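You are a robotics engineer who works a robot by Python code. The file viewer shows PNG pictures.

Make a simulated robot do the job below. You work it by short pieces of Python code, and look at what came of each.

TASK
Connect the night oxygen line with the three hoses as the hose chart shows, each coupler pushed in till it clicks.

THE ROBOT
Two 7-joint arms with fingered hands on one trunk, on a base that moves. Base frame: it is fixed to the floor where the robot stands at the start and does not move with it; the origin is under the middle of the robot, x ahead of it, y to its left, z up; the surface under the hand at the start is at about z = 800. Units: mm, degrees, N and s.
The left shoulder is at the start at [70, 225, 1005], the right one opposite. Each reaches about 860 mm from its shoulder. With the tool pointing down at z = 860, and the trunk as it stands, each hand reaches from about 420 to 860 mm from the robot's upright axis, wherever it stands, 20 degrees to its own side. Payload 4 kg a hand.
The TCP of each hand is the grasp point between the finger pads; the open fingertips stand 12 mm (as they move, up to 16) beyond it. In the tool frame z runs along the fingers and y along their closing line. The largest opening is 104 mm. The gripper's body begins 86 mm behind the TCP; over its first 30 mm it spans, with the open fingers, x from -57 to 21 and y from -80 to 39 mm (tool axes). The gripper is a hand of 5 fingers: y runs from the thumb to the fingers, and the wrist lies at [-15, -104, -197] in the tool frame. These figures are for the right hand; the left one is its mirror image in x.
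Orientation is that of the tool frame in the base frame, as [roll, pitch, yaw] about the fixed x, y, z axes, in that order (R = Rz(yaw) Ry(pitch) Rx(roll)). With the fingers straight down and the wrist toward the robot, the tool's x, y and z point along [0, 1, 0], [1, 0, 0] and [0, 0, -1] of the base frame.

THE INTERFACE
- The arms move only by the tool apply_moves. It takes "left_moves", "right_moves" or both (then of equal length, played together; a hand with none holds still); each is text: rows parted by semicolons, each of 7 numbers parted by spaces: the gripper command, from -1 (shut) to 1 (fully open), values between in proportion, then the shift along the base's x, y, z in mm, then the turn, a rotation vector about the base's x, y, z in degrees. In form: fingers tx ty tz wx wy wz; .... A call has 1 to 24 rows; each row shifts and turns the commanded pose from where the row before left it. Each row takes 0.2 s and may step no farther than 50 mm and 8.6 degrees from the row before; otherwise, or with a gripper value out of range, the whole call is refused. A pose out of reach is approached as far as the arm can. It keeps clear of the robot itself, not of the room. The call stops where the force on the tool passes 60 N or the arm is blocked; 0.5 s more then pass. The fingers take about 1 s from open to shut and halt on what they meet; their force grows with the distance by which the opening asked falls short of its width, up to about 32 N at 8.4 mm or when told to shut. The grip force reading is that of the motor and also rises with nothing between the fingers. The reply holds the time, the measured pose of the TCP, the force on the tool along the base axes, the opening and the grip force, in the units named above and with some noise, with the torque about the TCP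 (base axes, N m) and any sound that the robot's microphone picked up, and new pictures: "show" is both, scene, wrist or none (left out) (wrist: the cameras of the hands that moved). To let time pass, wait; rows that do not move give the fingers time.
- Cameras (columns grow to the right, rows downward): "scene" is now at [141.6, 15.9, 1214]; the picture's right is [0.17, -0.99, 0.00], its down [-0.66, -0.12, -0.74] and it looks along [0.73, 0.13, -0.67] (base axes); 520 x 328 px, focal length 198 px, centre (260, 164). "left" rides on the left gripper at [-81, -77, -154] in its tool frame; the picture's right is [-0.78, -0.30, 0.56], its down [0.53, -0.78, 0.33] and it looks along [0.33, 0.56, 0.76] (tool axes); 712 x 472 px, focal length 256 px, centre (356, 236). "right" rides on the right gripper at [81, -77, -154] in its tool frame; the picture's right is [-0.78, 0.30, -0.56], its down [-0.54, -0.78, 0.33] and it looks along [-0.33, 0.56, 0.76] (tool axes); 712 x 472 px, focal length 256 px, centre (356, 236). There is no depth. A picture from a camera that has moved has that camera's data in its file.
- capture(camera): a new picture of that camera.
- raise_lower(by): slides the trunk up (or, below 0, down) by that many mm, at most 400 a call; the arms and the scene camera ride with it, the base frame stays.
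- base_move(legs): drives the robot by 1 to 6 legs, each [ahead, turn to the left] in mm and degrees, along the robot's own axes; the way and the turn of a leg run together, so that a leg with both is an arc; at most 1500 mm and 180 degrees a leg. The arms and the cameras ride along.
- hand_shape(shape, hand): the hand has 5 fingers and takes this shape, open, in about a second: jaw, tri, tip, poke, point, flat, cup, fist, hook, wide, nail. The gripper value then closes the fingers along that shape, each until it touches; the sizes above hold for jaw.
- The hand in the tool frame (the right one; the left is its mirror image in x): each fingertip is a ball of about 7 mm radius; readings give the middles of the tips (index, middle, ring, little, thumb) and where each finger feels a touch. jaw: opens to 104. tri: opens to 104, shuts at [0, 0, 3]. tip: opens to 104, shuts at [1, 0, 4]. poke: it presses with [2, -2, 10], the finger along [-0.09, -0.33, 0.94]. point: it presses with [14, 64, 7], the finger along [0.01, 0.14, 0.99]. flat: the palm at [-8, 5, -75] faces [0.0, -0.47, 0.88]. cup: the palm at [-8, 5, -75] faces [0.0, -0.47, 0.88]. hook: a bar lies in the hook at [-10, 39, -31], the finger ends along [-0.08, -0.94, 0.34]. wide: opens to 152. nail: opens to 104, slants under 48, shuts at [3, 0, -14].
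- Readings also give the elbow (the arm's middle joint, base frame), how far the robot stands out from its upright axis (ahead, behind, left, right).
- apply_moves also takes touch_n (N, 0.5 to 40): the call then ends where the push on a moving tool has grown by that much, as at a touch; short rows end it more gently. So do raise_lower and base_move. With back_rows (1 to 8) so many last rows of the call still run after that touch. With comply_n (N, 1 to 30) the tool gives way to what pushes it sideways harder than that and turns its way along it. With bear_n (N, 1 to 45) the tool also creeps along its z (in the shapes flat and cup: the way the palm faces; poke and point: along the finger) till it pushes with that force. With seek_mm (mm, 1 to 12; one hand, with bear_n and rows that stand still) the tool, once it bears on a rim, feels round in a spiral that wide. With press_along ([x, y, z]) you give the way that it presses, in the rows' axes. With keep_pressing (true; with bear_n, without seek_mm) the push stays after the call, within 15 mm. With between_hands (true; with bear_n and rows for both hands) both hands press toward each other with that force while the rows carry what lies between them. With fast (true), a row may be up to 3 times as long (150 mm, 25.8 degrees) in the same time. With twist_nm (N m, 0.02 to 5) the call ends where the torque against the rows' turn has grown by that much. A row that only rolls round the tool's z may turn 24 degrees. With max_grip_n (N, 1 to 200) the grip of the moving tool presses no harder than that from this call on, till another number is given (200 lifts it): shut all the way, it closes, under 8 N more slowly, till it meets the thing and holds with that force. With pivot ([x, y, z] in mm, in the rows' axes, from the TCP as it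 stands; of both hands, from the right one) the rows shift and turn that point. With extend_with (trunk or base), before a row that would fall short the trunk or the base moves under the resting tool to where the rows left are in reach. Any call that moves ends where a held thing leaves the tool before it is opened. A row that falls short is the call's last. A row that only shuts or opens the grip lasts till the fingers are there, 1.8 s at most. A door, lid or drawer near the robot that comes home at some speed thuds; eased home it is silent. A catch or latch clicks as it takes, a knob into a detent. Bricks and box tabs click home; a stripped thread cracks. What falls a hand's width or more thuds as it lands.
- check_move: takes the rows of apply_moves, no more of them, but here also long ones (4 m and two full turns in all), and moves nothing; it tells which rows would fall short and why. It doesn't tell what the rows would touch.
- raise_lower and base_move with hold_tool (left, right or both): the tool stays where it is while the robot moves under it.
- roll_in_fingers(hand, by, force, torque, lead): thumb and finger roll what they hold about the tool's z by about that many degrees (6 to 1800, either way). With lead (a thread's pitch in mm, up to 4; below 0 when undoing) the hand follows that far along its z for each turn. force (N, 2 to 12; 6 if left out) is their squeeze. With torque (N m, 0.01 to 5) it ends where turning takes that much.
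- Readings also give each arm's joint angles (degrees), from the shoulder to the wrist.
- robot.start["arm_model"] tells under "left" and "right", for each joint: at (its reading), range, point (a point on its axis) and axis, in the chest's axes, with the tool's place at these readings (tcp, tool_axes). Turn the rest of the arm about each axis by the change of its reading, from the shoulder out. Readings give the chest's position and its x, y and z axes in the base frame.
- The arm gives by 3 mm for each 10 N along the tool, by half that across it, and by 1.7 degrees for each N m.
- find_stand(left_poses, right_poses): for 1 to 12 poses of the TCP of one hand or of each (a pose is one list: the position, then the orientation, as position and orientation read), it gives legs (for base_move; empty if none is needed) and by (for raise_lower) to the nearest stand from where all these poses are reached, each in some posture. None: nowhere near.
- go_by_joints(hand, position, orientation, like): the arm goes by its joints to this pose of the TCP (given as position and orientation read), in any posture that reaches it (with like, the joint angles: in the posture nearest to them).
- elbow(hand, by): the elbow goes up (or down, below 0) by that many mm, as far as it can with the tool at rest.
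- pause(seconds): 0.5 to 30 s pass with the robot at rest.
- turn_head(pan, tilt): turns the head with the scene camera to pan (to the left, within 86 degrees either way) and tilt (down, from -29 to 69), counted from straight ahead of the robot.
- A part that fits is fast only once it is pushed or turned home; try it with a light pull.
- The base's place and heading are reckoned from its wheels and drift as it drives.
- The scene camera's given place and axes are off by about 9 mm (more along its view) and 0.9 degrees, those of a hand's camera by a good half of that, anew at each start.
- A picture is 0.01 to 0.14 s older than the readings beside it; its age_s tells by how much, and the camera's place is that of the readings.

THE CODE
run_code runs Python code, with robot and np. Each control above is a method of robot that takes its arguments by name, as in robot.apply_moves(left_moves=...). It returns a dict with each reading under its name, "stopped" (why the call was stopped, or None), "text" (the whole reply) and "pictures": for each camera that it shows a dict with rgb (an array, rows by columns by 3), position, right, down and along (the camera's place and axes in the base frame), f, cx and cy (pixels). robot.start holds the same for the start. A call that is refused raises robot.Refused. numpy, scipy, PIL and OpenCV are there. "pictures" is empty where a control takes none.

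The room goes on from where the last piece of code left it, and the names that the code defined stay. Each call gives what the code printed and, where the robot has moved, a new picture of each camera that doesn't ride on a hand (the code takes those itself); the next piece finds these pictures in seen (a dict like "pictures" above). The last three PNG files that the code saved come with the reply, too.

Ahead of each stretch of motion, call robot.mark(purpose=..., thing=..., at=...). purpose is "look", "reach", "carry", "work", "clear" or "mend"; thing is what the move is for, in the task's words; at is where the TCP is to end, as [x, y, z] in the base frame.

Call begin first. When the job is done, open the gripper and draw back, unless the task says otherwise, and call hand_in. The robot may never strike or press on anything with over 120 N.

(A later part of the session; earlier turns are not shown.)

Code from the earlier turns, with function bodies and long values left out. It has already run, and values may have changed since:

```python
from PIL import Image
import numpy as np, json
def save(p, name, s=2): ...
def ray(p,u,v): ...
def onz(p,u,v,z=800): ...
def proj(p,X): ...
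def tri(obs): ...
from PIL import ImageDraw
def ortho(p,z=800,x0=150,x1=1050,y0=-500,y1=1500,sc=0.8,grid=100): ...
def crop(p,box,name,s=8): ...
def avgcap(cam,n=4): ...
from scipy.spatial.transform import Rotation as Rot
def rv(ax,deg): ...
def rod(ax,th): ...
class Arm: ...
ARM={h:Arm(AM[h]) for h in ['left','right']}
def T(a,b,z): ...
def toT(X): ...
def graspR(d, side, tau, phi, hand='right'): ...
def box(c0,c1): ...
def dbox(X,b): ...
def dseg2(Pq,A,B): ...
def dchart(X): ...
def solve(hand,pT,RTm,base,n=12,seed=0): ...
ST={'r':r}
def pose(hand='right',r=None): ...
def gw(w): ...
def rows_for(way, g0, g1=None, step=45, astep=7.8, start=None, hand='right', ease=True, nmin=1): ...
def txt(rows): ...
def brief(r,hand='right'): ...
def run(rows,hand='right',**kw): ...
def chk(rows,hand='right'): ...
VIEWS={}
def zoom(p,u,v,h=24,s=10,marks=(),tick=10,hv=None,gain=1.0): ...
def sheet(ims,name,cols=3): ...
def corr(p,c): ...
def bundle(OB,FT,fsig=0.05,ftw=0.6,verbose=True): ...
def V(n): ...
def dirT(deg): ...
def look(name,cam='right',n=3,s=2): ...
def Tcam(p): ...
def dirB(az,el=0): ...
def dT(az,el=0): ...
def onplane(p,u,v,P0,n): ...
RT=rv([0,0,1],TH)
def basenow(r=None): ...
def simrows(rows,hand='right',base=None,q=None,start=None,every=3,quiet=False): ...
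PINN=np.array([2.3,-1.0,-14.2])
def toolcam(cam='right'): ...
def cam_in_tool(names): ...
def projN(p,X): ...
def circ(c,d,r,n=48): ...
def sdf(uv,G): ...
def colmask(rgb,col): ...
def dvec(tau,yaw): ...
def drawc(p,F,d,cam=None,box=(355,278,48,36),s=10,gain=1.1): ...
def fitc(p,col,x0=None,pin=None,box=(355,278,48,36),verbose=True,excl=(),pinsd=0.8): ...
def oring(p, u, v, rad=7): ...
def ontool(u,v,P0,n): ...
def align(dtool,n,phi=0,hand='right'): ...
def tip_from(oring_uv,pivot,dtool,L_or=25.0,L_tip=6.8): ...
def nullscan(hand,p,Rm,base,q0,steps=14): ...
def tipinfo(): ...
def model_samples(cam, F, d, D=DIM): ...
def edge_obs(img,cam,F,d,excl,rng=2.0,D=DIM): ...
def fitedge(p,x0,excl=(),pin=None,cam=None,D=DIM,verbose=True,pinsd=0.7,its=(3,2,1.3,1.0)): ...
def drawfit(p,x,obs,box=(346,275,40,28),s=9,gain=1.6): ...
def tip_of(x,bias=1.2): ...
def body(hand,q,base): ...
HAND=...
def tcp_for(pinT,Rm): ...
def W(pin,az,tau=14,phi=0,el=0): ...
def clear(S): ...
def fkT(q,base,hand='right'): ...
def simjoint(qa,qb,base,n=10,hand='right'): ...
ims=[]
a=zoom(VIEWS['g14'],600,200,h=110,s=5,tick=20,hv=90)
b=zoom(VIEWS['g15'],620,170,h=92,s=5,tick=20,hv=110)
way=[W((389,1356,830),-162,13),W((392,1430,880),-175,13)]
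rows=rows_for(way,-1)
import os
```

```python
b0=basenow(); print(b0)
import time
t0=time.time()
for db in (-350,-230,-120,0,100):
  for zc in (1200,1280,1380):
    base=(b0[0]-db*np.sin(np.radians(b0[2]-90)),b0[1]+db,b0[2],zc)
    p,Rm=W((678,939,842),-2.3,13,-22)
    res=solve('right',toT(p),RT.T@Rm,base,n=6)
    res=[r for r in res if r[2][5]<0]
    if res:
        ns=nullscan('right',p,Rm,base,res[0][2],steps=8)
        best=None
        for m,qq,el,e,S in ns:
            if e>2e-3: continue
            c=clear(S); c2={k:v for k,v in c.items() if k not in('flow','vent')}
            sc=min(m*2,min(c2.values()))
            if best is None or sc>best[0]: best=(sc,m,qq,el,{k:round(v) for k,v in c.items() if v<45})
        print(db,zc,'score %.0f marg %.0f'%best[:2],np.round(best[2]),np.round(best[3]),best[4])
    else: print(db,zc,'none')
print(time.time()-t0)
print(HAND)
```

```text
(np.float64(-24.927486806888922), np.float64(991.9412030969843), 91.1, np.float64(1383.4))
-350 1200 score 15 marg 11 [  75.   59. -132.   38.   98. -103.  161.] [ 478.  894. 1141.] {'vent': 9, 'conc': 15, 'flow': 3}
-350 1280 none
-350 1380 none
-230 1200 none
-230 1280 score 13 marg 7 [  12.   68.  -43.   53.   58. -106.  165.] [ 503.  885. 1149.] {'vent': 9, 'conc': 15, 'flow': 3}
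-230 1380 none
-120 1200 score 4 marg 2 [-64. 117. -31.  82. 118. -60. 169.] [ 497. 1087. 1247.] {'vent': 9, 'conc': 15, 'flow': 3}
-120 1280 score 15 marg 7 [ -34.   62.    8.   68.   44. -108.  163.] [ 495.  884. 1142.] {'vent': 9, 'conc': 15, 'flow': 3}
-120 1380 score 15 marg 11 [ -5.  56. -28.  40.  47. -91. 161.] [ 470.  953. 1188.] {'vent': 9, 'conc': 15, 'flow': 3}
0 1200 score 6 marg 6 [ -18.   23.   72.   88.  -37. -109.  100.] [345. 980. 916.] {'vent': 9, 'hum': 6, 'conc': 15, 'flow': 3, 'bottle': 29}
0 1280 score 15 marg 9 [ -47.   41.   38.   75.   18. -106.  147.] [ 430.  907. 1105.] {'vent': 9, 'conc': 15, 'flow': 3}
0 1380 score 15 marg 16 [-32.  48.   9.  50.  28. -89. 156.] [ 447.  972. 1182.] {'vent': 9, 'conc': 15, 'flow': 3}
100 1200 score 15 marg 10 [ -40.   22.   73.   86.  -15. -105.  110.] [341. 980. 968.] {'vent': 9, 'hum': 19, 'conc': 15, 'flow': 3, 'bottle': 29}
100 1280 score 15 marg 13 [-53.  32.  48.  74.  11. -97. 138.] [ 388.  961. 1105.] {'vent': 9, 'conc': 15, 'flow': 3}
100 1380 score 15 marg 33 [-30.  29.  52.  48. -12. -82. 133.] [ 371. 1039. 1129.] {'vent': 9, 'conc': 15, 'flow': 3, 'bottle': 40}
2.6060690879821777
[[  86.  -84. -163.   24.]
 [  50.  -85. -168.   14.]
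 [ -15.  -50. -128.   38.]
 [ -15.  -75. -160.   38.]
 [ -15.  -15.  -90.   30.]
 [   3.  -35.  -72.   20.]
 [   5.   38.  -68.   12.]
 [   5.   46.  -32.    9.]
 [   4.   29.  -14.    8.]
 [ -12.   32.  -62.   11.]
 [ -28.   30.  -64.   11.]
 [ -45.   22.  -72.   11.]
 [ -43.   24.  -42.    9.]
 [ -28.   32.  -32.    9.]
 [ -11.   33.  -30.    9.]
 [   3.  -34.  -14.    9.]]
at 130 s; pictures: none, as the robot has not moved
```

```python
A=ARM['right']
def ikT(w,q0,base=None,hand='right'):
    base=base or basenow(); Rb=rv([0,0,1],base[2])
    return ARM[hand].ik(Rb.T@(toT(w[0])-[base[0],base[1],base[3]]),Rb.T@RT.T@w[1],q0,100)
def pathscore(qa,qb,base,n=12,hand='right'):
    wc=1e9; kk=None
    for t in np.linspace(0,1,n+1):
        q=qa+(qb-qa)*t; S,pts=body(hand,q,base); c=clear(S); k=min(c,key=c.get)
        if c[k]<wc: wc=c[k]; kk=k
    return wc,kk
base=basenow()
wA=W((392,1425,930),-175,13); qA,e=ikT(wA,np.array([10,70,-60,86,130,-8,-50.])); print(qA,e)
for m,qq,el,e,S in nullscan('right',wA[0],wA[1],base,qA,steps=10)[::2]: print(round(m),np.round(qq),np.round(el),round(e,3))
print()
wB=W((545,1075,1050),-15,13,-15); qB,e=ikT(wB,np.array([-30,48,20,90,20,-89,140.])); print(qB,e)
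for m,qq,el,e,S in nullscan('right',wB[0],wB[1],base,qB,steps=10)[::2]: print(round(m),np.round(qq),np.round(el),round(e,3))
```

```text
[  78.4   78.  -132.2   95.   123.9    2.4  -21.4] 0.00024696234137194854
-47 [ 100.   39. -194.   95.  112.   44.   30.] [ 405. 1323. 1410.] 0.0
-36 [ 103.   52. -183.   95.  106.   31.   23.] [ 455. 1273. 1410.] 0.0
-23 [ 102.   64. -170.   95.  102.   18.   15.] [ 491. 1220. 1394.] 0.0
-7 [  94.   73. -154.   95.  102.    9.    6.] [ 509. 1180. 1373.] 0.0
7 [  84.   77. -140.   95.  110.    4.   -5.] [ 515. 1159. 1360.] 0.0
15 [  78.   78. -132.   95.  124.    2.  -21.] [ 517. 1151. 1354.] 0
19 [  75.   79. -128.   95.  140.    2.  -38.] [ 518. 1147. 1351.] 0.0
7 [  73.   79. -126.   95.  157.    1.  -55.] [ 518. 1145. 1349.] 0.0
-9 [  71.   79. -124.   95.  173.    1.  -72.] [ 518. 1143. 1348.] 0.0
-26 [  70.   79. -122.   95.  190.    1.  -89.] [ 518. 1142. 1347.] 0.0
-43 [  68.   79. -119.   95.  207.    1. -106.] [ 519. 1140. 1345.] 0.0

[ -66.    57.1   45.2   97.1   62.4 -115.   172. ] 0.2785708587987316
-34 [ -21.   27.   48.  107.  -14. -149.  133.] [ 362.  980. 1109.] 0.0
-34 [ -26.   31.   45.  107.    4. -149.  148.] [ 385.  960. 1132.] 0.0
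-33 [ -32.   37.   43.  107.   21. -148.  162.] [ 409.  945. 1159.] 0.0
-28 [ -40.   43.   41.  107.   38. -143.  175.] [ 435.  933. 1194.] 0.0
-21 [ -49.   50.   40.  107.   54. -136.  186.] [ 463.  930. 1239.] 0.0
-22 [ -61.   59.   41.  107.   67. -126.  194.] [ 490.  939. 1293.] 0
-26 [ -77.   66.   46.  107.   76. -115.  198.] [ 509.  959. 1343.] 0.0
-29 [ -95.   72.   56.  107.   83. -107.  200.] [ 519.  983. 1380.] 0.0
-47 [-113.   74.   69.  107.   87. -100.  200.] [ 523. 1004. 1405.] 0.0
-60 [-126.   75.   79.  107.   90.  -97.  200.] [ 524. 1018. 1418.] 0.0
-60 [-126.   75.   79.  107.   90.  -97.  200.] [ 524. 1018. 1418.] 0.0
at 130 s; pictures: none, as the robot has not moved
```

```python
from scipy.optimize import least_squares
def opt_path(qa,qb,base,N=12,hand='right',cmin=45,zmin=None,init=None,wj=1.0,extra=None,skip=()):
    A=ARM[hand]; Q0=np.array([qa+(qb-qa)*t for t in np.linspace(0,1,N+1)]) if init is None else init
    def node(q,t):
        S,pts=body(hand,q,base); c=clear(S); x,Rm=fkT(q,base,hand); pin=x+Rm@PINN
        cm=cmin*min(1,0.3+3*t,0.3+3*(1-t))
        r=[max(0,cm-v)*1.0 for k,v in c.items() if k not in skip]
        r+=list(np.maximum(0,14-np.minimum(q-A.rng[:,0],A.rng[:,1]-q))*2)
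        r+=list(extra(q,t,pin,Rm,pts)) if extra else []
        return np.array(r),pin
    Q=Q0.copy()
    for it in range(25):
        rows=[];rhs=[]
        n=(N-1)*7; H=np.zeros((n,n)); g=np.zeros(n); pins=[];Jp=[]
        for i in range(N+1):
            r,pin=node(Q[i],i/N); pins.append(pin)
            if 0<i<N:
                J=np.zeros((len(r),7)); P=np.zeros((3,7))
                for k in range(7):
                    d=np.zeros(7); d[k]=0.5; r2,p2=node(Q[i]+d,i/N); J[:,k]=(r2-r)/0.5; P[:,k]=(p2-pin)/0.5
                s=slice((i-1)*7,i*7); H[s,s]+=J.T@J; g[s]+=J.T@r; Jp.append(P)
            else: Jp.append(None)
        wq=np.array([1,1,1,1,.6,.6,.5])*wj
        for i in range(N):
            J=np.zeros((10,n)); r=np.r_[(Q[i+1]-Q[i])*wq,(pins[i+1]-pins[i])*0.2]
            if i+1<N: J[:7,i*7:(i+1)*7]=np.diag(wq); J[7:,i*7:(i+1)*7]=Jp[i+1]*0.2
            if i>0: J[:7,(i-1)*7:i*7]=-np.diag(wq); J[7:,(i-1)*7:i*7]=-Jp[i]*0.2
            H+=J.T@J; g+=J.T@r
        dq=-np.linalg.solve(H+0.3*np.eye(n),g); dq*=min(1,12/np.abs(dq).max())*(0.7 if it<18 else 0.3)
        Q[1:-1]+=dq.reshape(-1,7)
    return Q
def showQ(Q,base,hand='right'):
    for q in Q:
        x,Rm=fkT(q,base,hand); S,pts=body(hand,q,base); d=Rm@dvec(13,0)
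        print(np.round(x+Rm@PINN),'az %d el %d'%(np.degrees(np.arctan2(d[1],d[0])),np.degrees(np.arcsin(d[2]))),'z',np.round(Rm[:,2],1),np.round(q),np.round(pts[3]),{k:round(v) for k,v in clear(S).items() if v<50})
q0=np.array(ST['r']['right_joint angles'])
w1=W((389,1356,825),-161,13); q1,e=ikT(w1,q0); print(q1,e)
wC=W((575,965,885),-2.3,13,-15); qC,e=ikT(wC,np.array([-32,48,9,50,28,-89,156.])); print(qC,e)
for m,qq,el,e,S in nullscan('right',wC[0],wC[1],base,qC,steps=8)[::2]: print(round(m),np.round(qq),np.round(el),round(e,3),{k:round(v) for k,v in clear(S).items() if v<50})
```

```text
[ -4.3  65.8 -43.1  79.  135.5 -17.  -68.3] 2.9767090953201793e-05
[ -52.7   42.1   20.9   89.1   32.5 -101.2  172. ] 3.286086699425961e-06
-25 [-45.  81. -31.  89.  73. -67. 197.] [ 524. 1042. 1329.] 0.0 {'vent': 25, 'hum': 41, 'conc': 18, 'bottle': 22, 'cap': 31}
-23 [-57.  76. -13.  89.  67. -73. 195.] [ 519. 1011. 1320.] 0.0 {'vent': 25, 'hum': 41, 'conc': 18, 'bottle': 22, 'cap': 31}
-18 [-60.  65.   1.  89.  58. -83. 190.] [ 501.  963. 1298.] 0.0 {'vent': 25, 'hum': 41, 'conc': 18, 'bottle': 22, 'cap': 31}
-10 [-58.  53.  12.  89.  46. -93. 182.] [ 469.  919. 1263.] 0.0 {'vent': 25, 'hum': 41, 'conc': 18, 'bottle': 22, 'cap': 31}
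0 [ -53.   42.   21.   89.   32. -101.  172.] [ 429.  891. 1223.] 0 {'vent': 25, 'hum': 41, 'conc': 18, 'bottle': 22, 'cap': 31}
9 [ -47.   32.   29.   89.   18. -106.  161.] [ 385.  881. 1182.] 0.0 {'vent': 25, 'hum': 41, 'conc': 18, 'bottle': 22, 'cap': 31}
6 [ -40.   23.   38.   89.    3. -109.  149.] [ 341.  889. 1143.] 0.0 {'vent': 25, 'hum': 41, 'conc': 18, 'bottle': 22, 'cap': 31}
7 [ -32.   15.   47.   89.  -11. -108.  137.] [ 300.  912. 1109.] 0.0 {'vent': 25, 'hum': 41, 'conc': 18, 'bottle': 22, 'cap': 31}
11 [ -23.    8.   57.   89.  -26. -104.  125.] [ 264.  949. 1081.] 0.0 {'vent': 25, 'hum': 41, 'conc': 18, 'bottle': 22, 'cap': 27}
at 130 s; pictures: none, as the robot has not moved
```

```python
def bestq(w,base,hand='right',q0=None,skip=('flow','vent','table'),sgn=-1,steps=9):
    if q0 is None:
        res=[r for r in solve(hand,toT(w[0]),RT.T@w[1],base,n=8) if sgn==0 or r[2][5]*sgn>0]
        if not res: return None
        q0=res[0][2]
    best=None
    for m,qq,el,e,S in nullscan(hand,w[0],w[1],base,q0,steps=steps):
        if e>2e-3: continue
        c=clear(S[:20]); sc=min(m*2,min(c.values())+10)
        if best is None or sc>best[0]: best=(sc,m,qq,el,{k:round(v) for k,v in clear(S).items() if v<45},round(min(c.values())))
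    return best
def stand(db,zc=None):
    b0=basenow(); h=np.radians(b0[2]); return (b0[0]+db*np.cos(h),b0[1]+db*np.sin(h),b0[2],zc or b0[3])
for db in (100,200,300):
  for zc in (1383,1440):
    base=stand(db,zc); print('--',db,zc)
    for w in [W((540,1010,1020),-2.3,13,-10),W((575,965,885),-2.3,13,-15),W((648,941,848),-2.3,13,-22),W((680,939,842),-2.3,13,-22)]:
        b=bestq(w,base)
        print('   ',None if b is None else ('marg %.0f'%b[1],np.round(b[2]),np.round(b[3]),b[4],b[5]))
```

```text
-- 100 1383
    ('marg 25', array([ 36.,   9., 119., 119., -64., -63.,  54.]), array([ 263., 1351., 1117.]), {}, 95)
    ('marg 17', array([-49.,  16.,  46.,  89.,   3., -97., 143.]), array([ 304.,  941., 1166.]), {'vent': 25, 'hum': 41, 'conc': 18, 'bottle': 22, 'cap': 31}, 18)
    ('marg 28', array([-36.,  25.,  48.,  59.,  -7., -87., 137.]), array([ 353., 1008., 1138.]), {'vent': 5, 'conc': 13, 'flow': 33, 'bottle': 36}, 13)
    ('marg 19', array([-41.,  44.,  14.,  46.,  28., -78., 153.]), array([ 433., 1031., 1195.]), {'vent': 10, 'conc': 15, 'flow': 1}, 15)
-- 100 1440
    ('marg 25', array([ 33.,   5., 122., 111., -63., -59.,  64.]), array([ 242., 1334., 1159.]), {}, 95)
    ('marg 26', array([-38.,  13.,  49.,  76.,  -8., -89., 139.]), array([ 287.,  982., 1181.]), {'vent': 25, 'hum': 41, 'conc': 18, 'bottle': 22, 'cap': 31}, 18)
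    ('marg 35', array([-18.,  24.,  66.,  37., -34., -72., 133.]), array([ 349., 1086., 1157.]), {'vent': 5, 'conc': 13, 'flow': 33, 'bottle': 26, 'cap': 32}, 13)
    None
-- 200 1383
    ('marg 27', array([  8.,   6., 120., 115., -43., -78.,  57.]), array([ 246., 1303., 1059.]), {}, 95)
    ('marg 18', array([-48.,   6.,  61.,  82.,  -5., -84., 129.]), array([ 253., 1031., 1158.]), {'vent': 25, 'hum': 41, 'conc': 18, 'bottle': 22, 'cap': 25}, 18)
    ('marg 27', array([-39.,  22.,  59.,  50., -12., -73., 131.]), array([ 338., 1090., 1143.]), {'vent': 5, 'conc': 13, 'flow': 33, 'bottle': 20, 'cap': 26}, 13)
    ('marg 25', array([-41.,  36.,  32.,  34.,  14., -66., 141.]), array([ 402., 1111., 1178.]), {'vent': 10, 'conc': 10, 'flow': 1}, 10)
-- 200 1440
    ('marg 25', array([  6.,   2., 119., 107., -43., -73.,  67.]), array([ 221., 1292., 1112.]), {}, 95)
    ('marg 26', array([-40.,   8.,  62.,  69., -12., -76., 130.]), array([ 260., 1065., 1186.]), {'vent': 25, 'hum': 41, 'conc': 18, 'bottle': 22, 'cap': 25}, 18)
    ('marg 16', array([-30.,  36.,  20.,  18.,  15., -57., 146.]), array([ 397., 1153., 1204.]), {'vent': 5, 'conc': 2, 'flow': 33, 'bottle': 36, 'cap': 41}, 2)
    None
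-- 300 1383
    ('marg 24', array([-17.,   1., 119., 105., -23., -83.,  67.]), array([ 219., 1262., 1070.]), {}, 95)
    ('marg 14', array([-52.,   6.,  67.,  70.,  -2., -69., 124.]), array([ 250., 1115., 1175.]), {'vent': 25, 'hum': 41, 'conc': 18, 'bottle': 22, 'cap': 21}, 18)
    ('marg 20', array([-46.,  32.,  37.,  25.,  13., -52., 137.]), array([ 383., 1186., 1181.]), {'vent': 5, 'conc': -5, 'flow': 33, 'bottle': 26, 'cap': 27}, -5)
    None
-- 300 1440
    ('marg 23', array([-13.,   0., 119.,  97., -27., -73.,  71.]), array([ 213., 1280., 1121.]), {}, 95)
    ('marg 26', array([-40.,   8.,  75.,  55., -15., -59., 121.]), array([ 263., 1163., 1189.]), {'vent': 25, 'hum': 41, 'conc': 18, 'bottle': 22, 'cap': 20}, 18)
    None
    None
at 130 s; pictures: none, as the robot has not moved
```

```python
base=basenow()
wV=W((555,975,925),-2.3,13,-8)
for m,qq,el,e,S in nullscan('right',wV[0],wV[1],base,np.array([-23,8,57,95,-26,-104,125.]),steps=12)[::2]: print(round(m),np.round(qq),np.round(el),round(e,3),{k:round(v) for k,v in clear(S).items() if v<50})
qV,e=ikT(wV,np.array([-10,3,75,100,-40,-95,105.])); print(qV,e)
def ex(q,t,pin,Rm,pts):
    d=Rm@dvec(13,0)
    return [max(0,-0.55-Rm[2,2]*1)*0+max(0,Rm[2,2]+0.6)*100, max(0,q[5]+15)*0.5, max(0,330-pin[0])*0.3]
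Q=opt_path(q1,qV,base,N=14,extra=ex); showQ(Q,base)
```

```text
-21 [-79.  61.  23. 103.  55. -83. 193.] [ 494.  926. 1337.] 0.0 {'vent': 32, 'conc': 42}
-11 [-70.  49.  26. 103.  45. -94. 183.] [ 457.  880. 1294.] 0.0 {'vent': 32, 'conc': 42}
-1 [ -61.   37.   32.  103.   33. -103.  173.] [ 411.  854. 1245.] 0.0 {'vent': 32, 'conc': 42}
6 [ -53.   27.   38.  103.   20. -109.  160.] [ 364.  850. 1196.] 0.0 {'vent': 32, 'conc': 42}
3 [ -44.   18.   45.  103.    6. -112.  147.] [ 319.  863. 1152.] 0.0 {'vent': 32, 'conc': 42}
3 [ -35.   10.   52.  103.   -8. -112.  134.] [ 277.  892. 1114.] 0.0 {'vent': 32, 'conc': 42}
6 [ -25.    4.   61.  103.  -21. -109.  121.] [ 241.  935. 1083.] 0 {'vent': 32, 'conc': 42}
12 [ -14.   -1.   71.  103.  -34. -103.  109.] [ 214.  991. 1062.] 0.0 {'vent': 32, 'conc': 42}
19 [ -2.  -4.  82. 103. -45. -94.  99.] [ 197. 1055. 1053.] 0.0 {'vent': 32, 'conc': 42}
19 [ 10.  -4.  94. 103. -55. -84.  91.] [ 193. 1124. 1058.] 0.0 {'vent': 32, 'conc': 42, 'cap': 46}
21 [ 23.  -2. 106. 103. -63. -72.  83.] [ 204. 1191. 1077.] 0.0 {'vent': 32, 'conc': 42, 'cap': 45}
26 [ 35.   3. 117. 103. -71. -59.  77.] [ 229. 1250. 1110.] 0.0 {'vent': 32, 'conc': 42, 'cap': 49}
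20 [ 47.  10. 127. 103. -79. -45.  73.] [ 268. 1295. 1155.] 0.0 {'vent': 32, 'conc': 42}
[ -9.   -2.5  76.1 103.4 -39.  -99.1 104.5] 7.455535831615074e-05
[ 389. 1356.  825.] az -160 el 0 z [-0.2 -0.1 -1. ] [ -4.  66. -43.  79. 136. -17. -68.] [ 494. 1075. 1235.] {'hum': 33, 'conc': 37, 'bottle': 29, 'cap': 35}
[ 385. 1357.  834.] az -158 el 1 z [-0.2 -0.1 -1. ] [ -7.  64. -35.  79. 121. -24. -57.] [ 490. 1068. 1228.] {'hum': 45, 'conc': 37, 'bottle': 42, 'cap': 46}
[ 382. 1357.  843.] az -156 el 2 z [-0.2 -0.2 -1. ] [-10.  61. -26.  81. 106. -32. -46.] [ 485. 1060. 1218.] {'conc': 40}
[ 383. 1357.  851.] az -157 el 2 z [-0.2 -0.2 -1. ] [-12.  58. -18.  83.  92. -40. -35.] [ 476. 1052. 1205.] {'conc': 46}
[ 385. 1356.  859.] az -161 el 2 z [-0.2 -0.3 -0.9] [-14.  54.  -9.  86.  79. -48. -24.] [ 465. 1042. 1189.] {}
[ 391. 1354.  867.] az -167 el 0 z [-0.2 -0.3 -0.9] [-16.  49.  -1.  89.  66. -56. -13.] [ 450. 1031. 1171.] {}
[ 399. 1351.  877.] az -175 el -3 z [-0.2 -0.4 -0.9] [-17.  44.   6.  93.  54. -64.  -2.] [ 430. 1019. 1152.] {}
[ 410. 1345.  888.] az 172 el -6 z [-0.2 -0.4 -0.9] [-18.  38.  13.  98.  43. -71.   8.] [ 405. 1007. 1132.] {}
[ 421. 1337.  902.] az 159 el -10 z [-0.2 -0.3 -0.9] [-19.  31.  19. 103.  32. -78.  18.] [ 376.  997. 1113.] {'hum': 46}
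[ 434. 1327.  917.] az 143 el -12 z [-0.2 -0.3 -0.9] [-19.  24.  25. 108.  21. -83.  28.] [ 342.  990. 1096.] {'hum': 43}
[ 447. 1310.  933.] az 126 el -13 z [-0.2 -0.2 -1. ] [-18.  17.  31. 113.  10. -88.  37.] [ 304.  987. 1080.] {'hum': 42, 'conc': 45}
[ 463. 1284.  948.] az 107 el -13 z [-0.2 -0.1 -1. ] [-17.   9.  37. 118.  -0. -92.  44.] [ 266.  990. 1069.] {'hum': 41, 'conc': 38, 'bottle': 38}
[ 534. 1210.  950.] az 67 el -9 z [-0.1  0.1 -1. ] [-14.   4.  50. 115. -13. -94.  66.] [ 239. 1002. 1062.] {'hum': 35, 'conc': -12, 'bottle': 18, 'cap': 28}
[ 557. 1095.  940.] az 28 el -5 z [ 0.1  0.1 -1. ] [-11.  -1.  64. 112. -26. -98.  88.] [ 212. 1010. 1058.] {'hum': 25, 'conc': 15, 'bottle': 28, 'cap': 32}
[555. 975. 925.] az -2 el 0 z [ 0.2 -0.1 -1. ] [ -9.  -3.  76. 103. -39. -99. 105.] [ 204. 1019. 1056.] {'vent': 32, 'conc': 42}
at 130 s; pictures: none, as the robot has not moved
```

```python
from scipy.interpolate import PchipInterpolator
def guide(qa,qb,base,pins,N=16,hand='right',cmin=40,wz=60,zlim=-0.6,its=40):
    # joint path whose pinch follows a spline through pins; orientation is free
    A=ARM[hand]; P=np.array(pins,float); s=np.r_[0,np.cumsum(np.linalg.norm(np.diff(P,axis=0),axis=1))]; f=PchipInterpolator(s/s[-1],P)
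    def ex(q,t,pin,Rm,pts):
        return list((pin-f(t))*0.6)+[max(0,Rm[2,2]-zlim)*100,max(0,q[5]+15)*0.5]
    return opt_path(qa,qb,base,N=N,hand=hand,cmin=cmin,extra=ex)
pins=[(389,1356,825),(405,1385,930),(460,1375,1070),(545,1290,1140),(590,1170,1130),(585,1050,1050),(555,975,925)]
Q=guide(q1,qV,base,pins,N=18); showQ(Q,base)
```

```text
[ 389. 1356.  825.] az -160 el 0 z [-0.2 -0.1 -1. ] [ -4.  66. -43.  79. 136. -17. -68.] [ 494. 1075. 1235.] {'hum': 33, 'conc': 37, 'bottle': 29, 'cap': 35}
[ 394. 1373.  869.] az -154 el 0 z [-0.2 -0.1 -1. ] [ -8.  68. -32.  82. 123. -28. -60.] [ 500. 1071. 1247.] {'conc': 26}
[ 401. 1383.  913.] az -148 el 0 z [-0.2 -0.1 -1. ] [-10.  69. -20.  85. 111. -39. -52.] [ 504. 1067. 1256.] {'conc': 25}
[ 412. 1384.  956.] az -144 el 0 z [-0.1 -0.2 -1. ] [-13.  69.  -9.  90. 101. -51. -44.] [ 507. 1064. 1263.] {'conc': 48}
[ 427. 1383. 1002.] az -141 el -3 z [-0.  -0.3 -1. ] [-16.  69.   3.  95.  91. -63. -36.] [ 508. 1059. 1266.] {}
[ 445. 1379. 1044.] az -142 el -8 z [ 0.1 -0.3 -0.9] [-18.  67.  14. 101.  81. -74. -29.] [ 506. 1052. 1262.] {}
[ 467. 1371. 1078.] az -147 el -14 z [ 0.2 -0.3 -0.9] [-21.  64.  25. 107.  70. -83. -22.] [ 500. 1040. 1249.] {}
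[ 495. 1350. 1108.] az -155 el -22 z [ 0.3 -0.3 -0.9] [-23.  60.  35. 113.  60. -92. -16.] [ 490. 1024. 1234.] {}
[ 526. 1318. 1130.] az -168 el -29 z [ 0.3 -0.4 -0.9] [-26.  54.  44. 118.  49. -99. -10.] [ 476. 1004. 1215.] {}
[ 550. 1282. 1138.] az 174 el -35 z [ 0.3 -0.4 -0.9] [ -29.   47.   51.  123.   38. -101.   -3.] [ 453.  979. 1192.] {}
[ 571. 1241. 1137.] az 153 el -37 z [ 0.3 -0.4 -0.9] [ -31.   39.   57.  127.   28. -101.    3.] [ 423.  953. 1169.] {}
[ 586. 1196. 1133.] az 131 el -36 z [ 0.2 -0.3 -0.9] [ -32.   31.   61.  130.   19. -101.   11.] [ 388.  933. 1148.] {'handle': 44}
[ 589. 1154. 1127.] az 111 el -31 z [ 0.2 -0.3 -0.9] [ -32.   24.   65.  132.   11. -102.   21.] [ 352.  921. 1129.] {'handle': 36}
[ 592. 1113. 1101.] az 90 el -25 z [ 0.1 -0.2 -1. ] [ -30.   17.   67.  131.    2. -102.   32.] [ 313.  921. 1109.] {'conc': 48}
[ 589. 1075. 1072.] az 70 el -19 z [ 0.1 -0.1 -1. ] [ -27.   10.   68.  129.   -8. -101.   45.] [ 276.  930. 1092.] {}
[ 585. 1043. 1041.] az 50 el -13 z [ 0.1 -0.1 -1. ] [ -23.    5.   70.  125.  -17. -101.   59.] [ 248.  948. 1079.] {}
[ 579. 1016. 1006.] az 31 el -8 z [ 0.1 -0.1 -1. ] [ -18.    2.   71.  119.  -25. -101.   74.] [ 228.  971. 1068.] {}
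[568. 993. 967.] az 13 el -4 z [ 0.2 -0.1 -1. ] [ -13.   -1.   74.  112.  -32. -101.   89.] [ 215.  995. 1061.] {'conc': 49}
[555. 975. 925.] az -2 el 0 z [ 0.2 -0.1 -1. ] [ -9.  -3.  76. 103. -39. -99. 105.] [ 204. 1019. 1056.] {'vent': 32, 'conc': 42}
at 130 s; pictures: none, as the robot has not moved
```

```python
def guide2(qa,qb,base,pins,azs,N=24,hand='right',cmin=40,zlim=-0.6,waz=0.5,q6neg=True,dt=None):
    P=np.array(pins,float); s=np.r_[0,np.cumsum(np.hypot(np.linalg.norm(np.diff(P,axis=0),axis=1),np.diff(azs)*3))]; s/=s[-1]; f=PchipInterpolator(s,P); fa=PchipInterpolator(s,azs)
    dt=dvec(13,0) if dt is None else dt
    def ex(q,t,pin,Rm,pts):
        d=Rm@dt; da=(np.degrees(np.arctan2(d[1],d[0]))-fa(t)+180)%360-180
        return list((pin-f(t))*0.6)+[max(0,Rm[2,2]-zlim)*100,max(0,q[5]+15)*0.5*q6neg,da*waz,d[2]*15]
    return opt_path(qa,qb,base,N=N,hand=hand,cmin=cmin,extra=ex)
pins=[(389,1356,825),(395,1400,900),(430,1410,980),(490,1360,1080),(560,1260,1130),(585,1150,1115),(580,1040,1040),(555,975,925)]
azs=[200,175,110,50,15,0,-2,-2.3]
Q=guide2(q1,qV,base,pins,azs,N=24); showQ(Q,base)
```

```text
[ 389. 1356.  825.] az -160 el 0 z [-0.2 -0.1 -1. ] [ -4.  66. -43.  79. 136. -17. -68.] [ 494. 1075. 1235.] {'hum': 33, 'conc': 37, 'bottle': 29, 'cap': 35}
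[ 391. 1378.  858.] az -168 el 5 z [-0.3 -0.1 -0.9] [ -8.  67. -34.  82. 126. -20. -50.] [ 497. 1069. 1241.] {'conc': 33}
[ 394. 1395.  887.] az -177 el 11 z [-0.4 -0.1 -0.9] [-11.  67. -25.  84. 116. -23. -30.] [ 499. 1062. 1244.] {'conc': 29}
[ 397. 1402.  910.] az 172 el 16 z [-0.5 -0.1 -0.9] [-15.  66. -17.  86. 106. -29. -10.] [ 499. 1055. 1245.] {'conc': 26}
[ 402. 1406.  929.] az 160 el 19 z [-0.6 -0.1 -0.8] [-18.  65.  -9.  88.  96. -36.  11.] [ 497. 1047. 1242.] {'conc': 30}
[ 409. 1408.  944.] az 145 el 19 z [-0.7 -0.1 -0.7] [-20.  62.  -1.  90.  86. -44.  32.] [ 492. 1038. 1233.] {'conc': 35}
[ 418. 1410.  961.] az 129 el 17 z [-0.7  0.  -0.7] [-22.  59.   8.  93.  78. -53.  50.] [ 483. 1027. 1219.] {'conc': 38}
[ 428. 1410.  978.] az 114 el 15 z [-0.7  0.1 -0.7] [-23.  54.  15.  96.  70. -61.  66.] [ 469. 1016. 1201.] {'conc': 39}
[ 439. 1407.  998.] az 100 el 13 z [-0.7  0.3 -0.6] [-23.  48.  23. 101.  63. -70.  80.] [ 452. 1005. 1180.] {'conc': 44}
[ 450. 1399. 1020.] az 85 el 11 z [-0.7  0.4 -0.6] [-22.  43.  30. 107.  56. -79.  94.] [ 431.  997. 1159.] {'conc': 40}
[ 454. 1388. 1042.] az 70 el 10 z [-0.5  0.6 -0.6] [-21.  37.  35. 113.  49. -87. 107.] [ 406.  993. 1136.] {'conc': 36}
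[ 465. 1374. 1065.] az 57 el 10 z [-0.4  0.7 -0.6] [-19.  31.  40. 120.  41. -95. 118.] [ 381.  996. 1117.] {'conc': 35}
[ 480. 1358. 1083.] az 46 el 13 z [-0.2  0.7 -0.6] [ -16.   25.   44.  125.   33. -100.  122.] [ 354. 1001. 1099.] {'conc': 35}
[ 506. 1338. 1114.] az 42 el 21 z [-0.1  0.8 -0.6] [ -15.   22.   48.  131.   22. -102.  118.] [ 336. 1006. 1089.] {'conc': 32}
[ 534. 1312. 1121.] az 32 el 25 z [ 0.1  0.8 -0.6] [ -11.   16.   51.  132.   11. -102.  117.] [ 304. 1021. 1073.] {'conc': 36}
[ 557. 1282. 1131.] az 24 el 27 z [ 0.3  0.7 -0.6] [  -8.   13.   55.  134.    2. -102.  115.] [ 287. 1034. 1067.] {'conc': 36}
[ 574. 1246. 1131.] az 18 el 29 z [ 0.4  0.7 -0.6] [  -5.    9.   57.  134.  -10. -102.  112.] [ 268. 1049. 1061.] {'conc': 37}
[ 586. 1203. 1127.] az 11 el 30 z [ 0.6  0.5 -0.7] [  -3.    6.   60.  134.  -22. -102.  110.] [ 251. 1062. 1057.] {'conc': 36}
[ 589. 1159. 1113.] az 4 el 29 z [ 0.6  0.4 -0.7] [  -1.    3.   63.  132.  -30. -102.  110.] [ 235. 1068. 1055.] {'conc': 39}
[ 588. 1117. 1099.] az 1 el 27 z [ 0.6  0.2 -0.7] [  -1.    1.   67.  131.  -36. -102.  108.] [ 223. 1067. 1054.] {'conc': 36}
[ 584. 1078. 1073.] az 0 el 23 z [ 0.6  0.1 -0.8] [  -3.   -0.   70.  128.  -38. -101.  106.] [ 215. 1056. 1053.] {'conc': 39}
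[ 581. 1043. 1042.] az 0 el 17 z [ 0.5  0.  -0.9] [  -5.   -1.   73.  123.  -40. -101.  104.] [ 211. 1045. 1054.] {}
[ 575. 1016. 1007.] az 0 el 11 z [ 0.4 -0.1 -0.9] [  -6.   -2.   74.  117.  -40. -101.  103.] [ 209. 1035. 1054.] {}
[566. 993. 968.] az -1 el 5 z [ 0.3 -0.1 -0.9] [  -8.   -2.   75.  111.  -40. -101.  104.] [ 207. 1026. 1055.] {}
[555. 975. 925.] az -2 el 0 z [ 0.2 -0.1 -1. ] [ -9.  -3.  76. 103. -39. -99. 105.] [ 204. 1019. 1056.] {'vent': 32, 'conc': 42}
at 130 s; pictures: none, as the robot has not moved
```

```python
def QtoW(Q,base,hand='right'):
    out=[]
    for q in Q:
        x,Rm=fkT(q,base,hand); out.append((RT@x,RT@Rm))
    return out
def longrows(way,g=-1,start=None,hand='right'):
    p,Rm=start or pose(hand); rows=[]
    for w in way:
        rows.append(np.r_[g,w[0]-p,np.degrees(Rot.from_matrix(w[1]@Rm.T).as_rotvec())]); p,Rm=w
    return rows
way=QtoW(Q,base)
print(toT(way[0][0]),toT(w1[0]))
lr=longrows([w1]+way[2:]); print(len(lr)); chk(lr)
```

```text
[ 387.8 1356.6  810.6] [ 387.8 1356.6  810.6]
24
24 rows: every row is in reach
right fingertips at the last pose, as now bent (base frame): [[712.0, 852.0, 926.0], [696.0, 876.0, 963.0], [679.0, 882.0, 967.0], [666.0, 886.0, 969.0], [716.0, 876.0, 924.0]]
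at 130 s; pictures: scene
```

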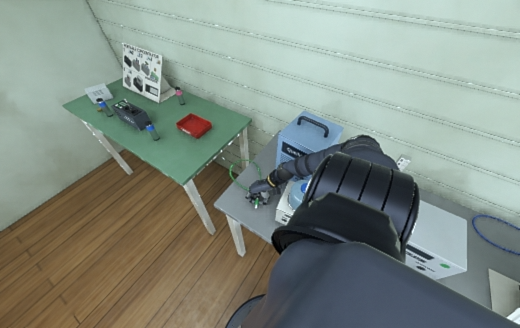

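```python
robot.mark(purpose='carry',thing='green hose coupler to FLOW METER IN',at=[float(v) for v in wV[0]])
p0,R0=pose()
st=(p0+[0,0,8],R0)
rows=[np.r_[-1,0,0,2,0,0,0],np.r_[-1,0,0,6,0,0,0]]+rows_for(way[1:13],-1,step=30,astep=7.8,start=st)
print(len(rows))
r=run(rows,max_grip_n=13)
look('g36'); look('s36','scene')
```

```text
24
t 135.0 stop None | T [ 472.5 1365.6 1070. ] ori [-131.9, -22.4, 26.5] F [0.5, -0.3, -0.4] w 9.3 gf 13.5 q [80.4, 110.3, -109.5, 125.2, 52.3, -49.2, 172.8] elb [ 514.7  975.7 1392.3]
   >> right joints allow a turn about the tool's z of: [110.0, -80.0]
at 135 s; pictures: scene, g36.png, s36.png
```

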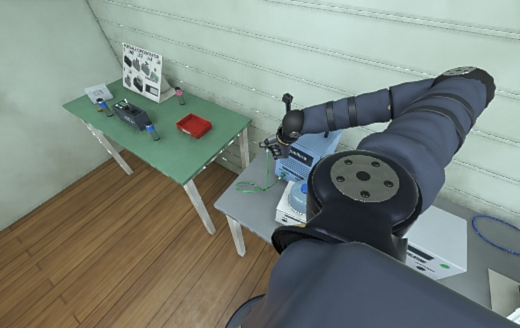

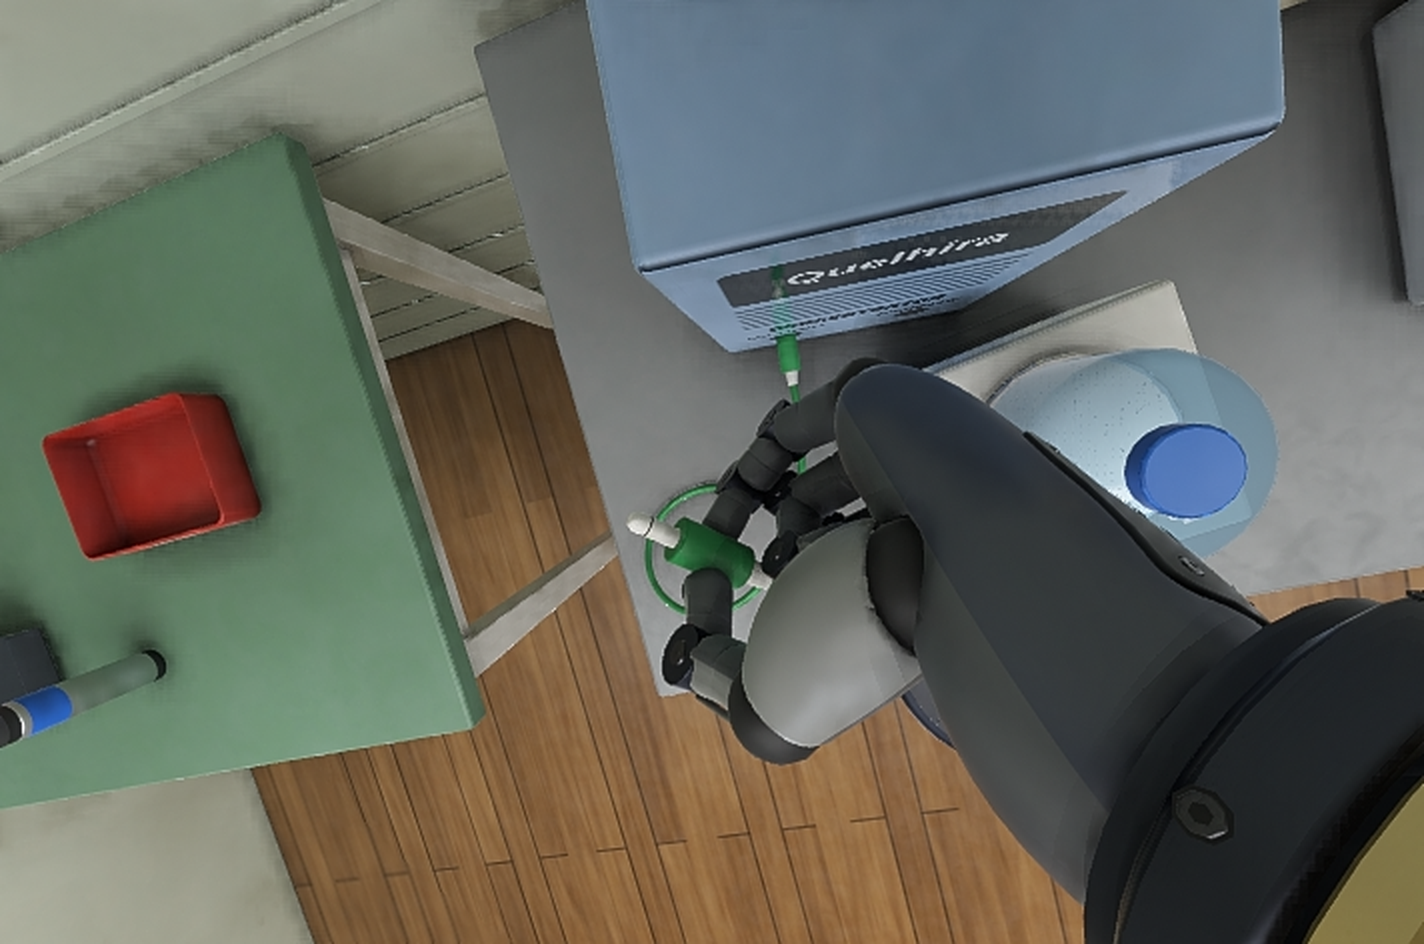

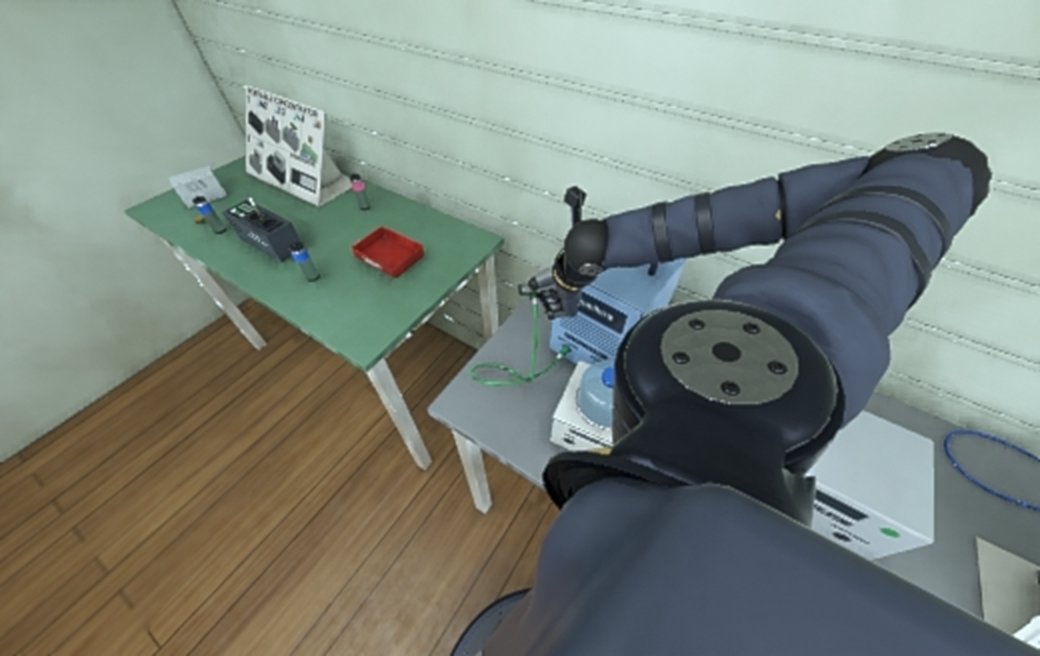

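```python
base=basenow(); qn=np.array(ST['r']['right_joint angles']); print(base)
for k in (17,19,20):
    print('to',k); simjoint(qn,Q[k],base,n=8)
sheet([zoom(VIEWS['s36'],268,175,h=45,s=10,hv=40),zoom(VIEWS['g36'],370,250,h=75,s=6,hv=66)],'z.png',2)
```

```text
(np.float64(-25.912054136031216), np.float64(993.4938225527382), 91.1, np.float64(1384.3))
to 17
[ 479. 1356. 1081.] az 46 el 13 [ 516.  977. 1394.] {'conc': 37}
[ 423. 1461. 1152.] az 71 el 28 [ 528. 1054. 1392.] {}
[ 338. 1535. 1225.] az 93 el 40 [ 523. 1122. 1365.] {}
[ 272. 1572. 1303.] az 107 el 52 [ 504. 1173. 1317.] {}
[ 265. 1580. 1371.] az 106 el 64 [ 471. 1201. 1255.] {}
[ 331. 1564. 1399.] az 81 el 70 [ 428. 1201. 1189.] {}
[ 443. 1511. 1357.] az 45 el 64 [ 376. 1175. 1128.] {}
[ 547. 1396. 1250.] az 26 el 48 [ 316. 1127. 1082.] {}
[ 585. 1205. 1128.] az 11 el 30 [ 250. 1064. 1058.] {'conc': 37}
to 19
[ 479. 1356. 1081.] az 46 el 13 [ 516.  977. 1394.] {'conc': 37}
[ 423. 1471. 1162.] az 73 el 30 [ 528. 1057. 1391.] {}
[ 336. 1549. 1248.] az 96 el 44 [ 522. 1129. 1362.] {}
[ 275. 1584. 1340.] az 111 el 58 [ 499. 1182. 1312.] {}
[ 285. 1585. 1415.] az 110 el 71 [ 463. 1210. 1248.] {}
[ 374. 1558. 1432.] az 67 el 76 [ 416. 1209. 1181.] {}
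[ 500. 1485. 1364.] az 28 el 65 [ 359. 1182. 1119.] {}
[ 591. 1339. 1228.] az 14 el 47 [ 294. 1132. 1075.] {}
[ 587. 1119. 1100.] az 1 el 27 [ 222. 1069. 1055.] {'conc': 36}
to 20
[ 479. 1356. 1081.] az 46 el 13 [ 516.  977. 1394.] {'conc': 37}
[ 425. 1473. 1164.] az 73 el 30 [ 528. 1058. 1391.] {}
[ 340. 1554. 1252.] az 97 el 45 [ 522. 1130. 1361.] {}
[ 282. 1590. 1344.] az 112 el 59 [ 498. 1183. 1309.] {}
[ 300. 1591. 1416.] az 109 el 71 [ 461. 1210. 1244.] {}
[ 397. 1560. 1424.] az 65 el 75 [ 413. 1207. 1175.] {}
[ 525. 1477. 1342.] az 29 el 63 [ 354. 1177. 1114.] {}
[ 607. 1315. 1197.] az 15 el 43 [ 287. 1124. 1071.] {}
[ 583. 1079. 1074.] az 0 el 23 [ 214. 1058. 1054.] {'conc': 38}
at 135 s; pictures: z.png
```

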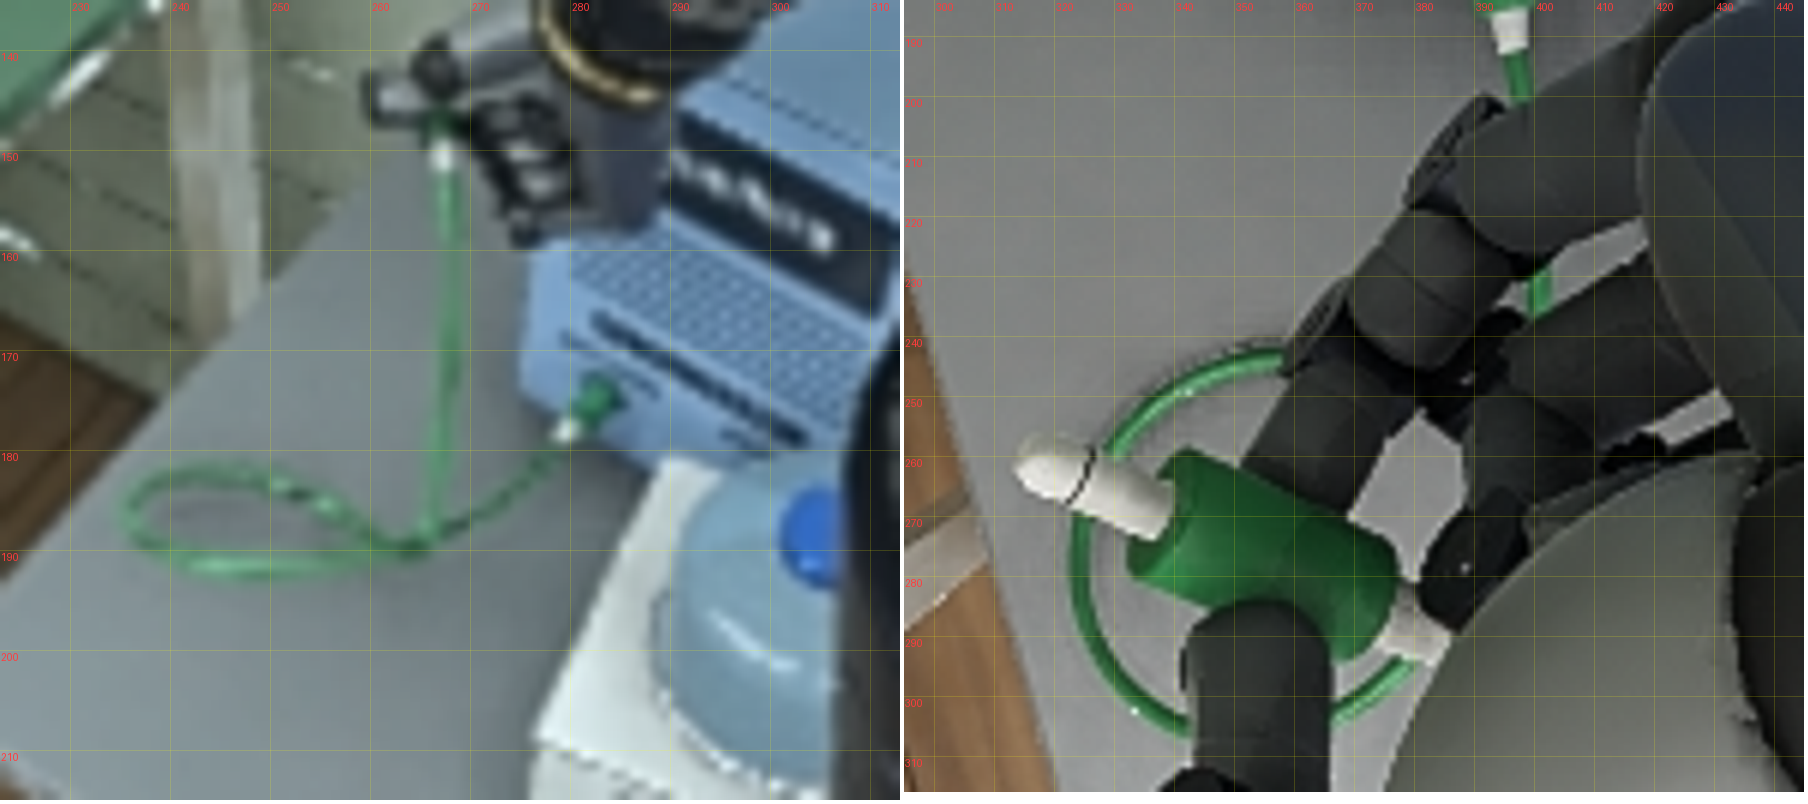

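```python
rows=rows_for(way[13:22],-1,step=32,astep=7.0)
chk(rows)
r=run(rows)
look('g37'); look('s37','scene')
```

```text
15 rows: every row is in reach
right fingertips at the last pose, as now bent (base frame): [[754.0, 916.0, 1044.0], [723.0, 934.0, 1076.0], [705.0, 939.0, 1075.0], [693.0, 942.0, 1073.0], [755.0, 940.0, 1046.0]]
t 138.8 stop None | T [ 588.6 1044.2 1032. ] ori [-178.4, -30.4, -10.2] F [0.5, 0.2, -0.4] w 9.3 gf 12.9 q [119.4, 146.6, -132.4, 122.7, 21.3, -114.1, 172.5] elb [ 396.4  846.3 1240.1]
   >> right joints allow a turn about the tool's z of: [0.0, -50.0]
at 139 s; pictures: scene, g37.png, s37.png
```

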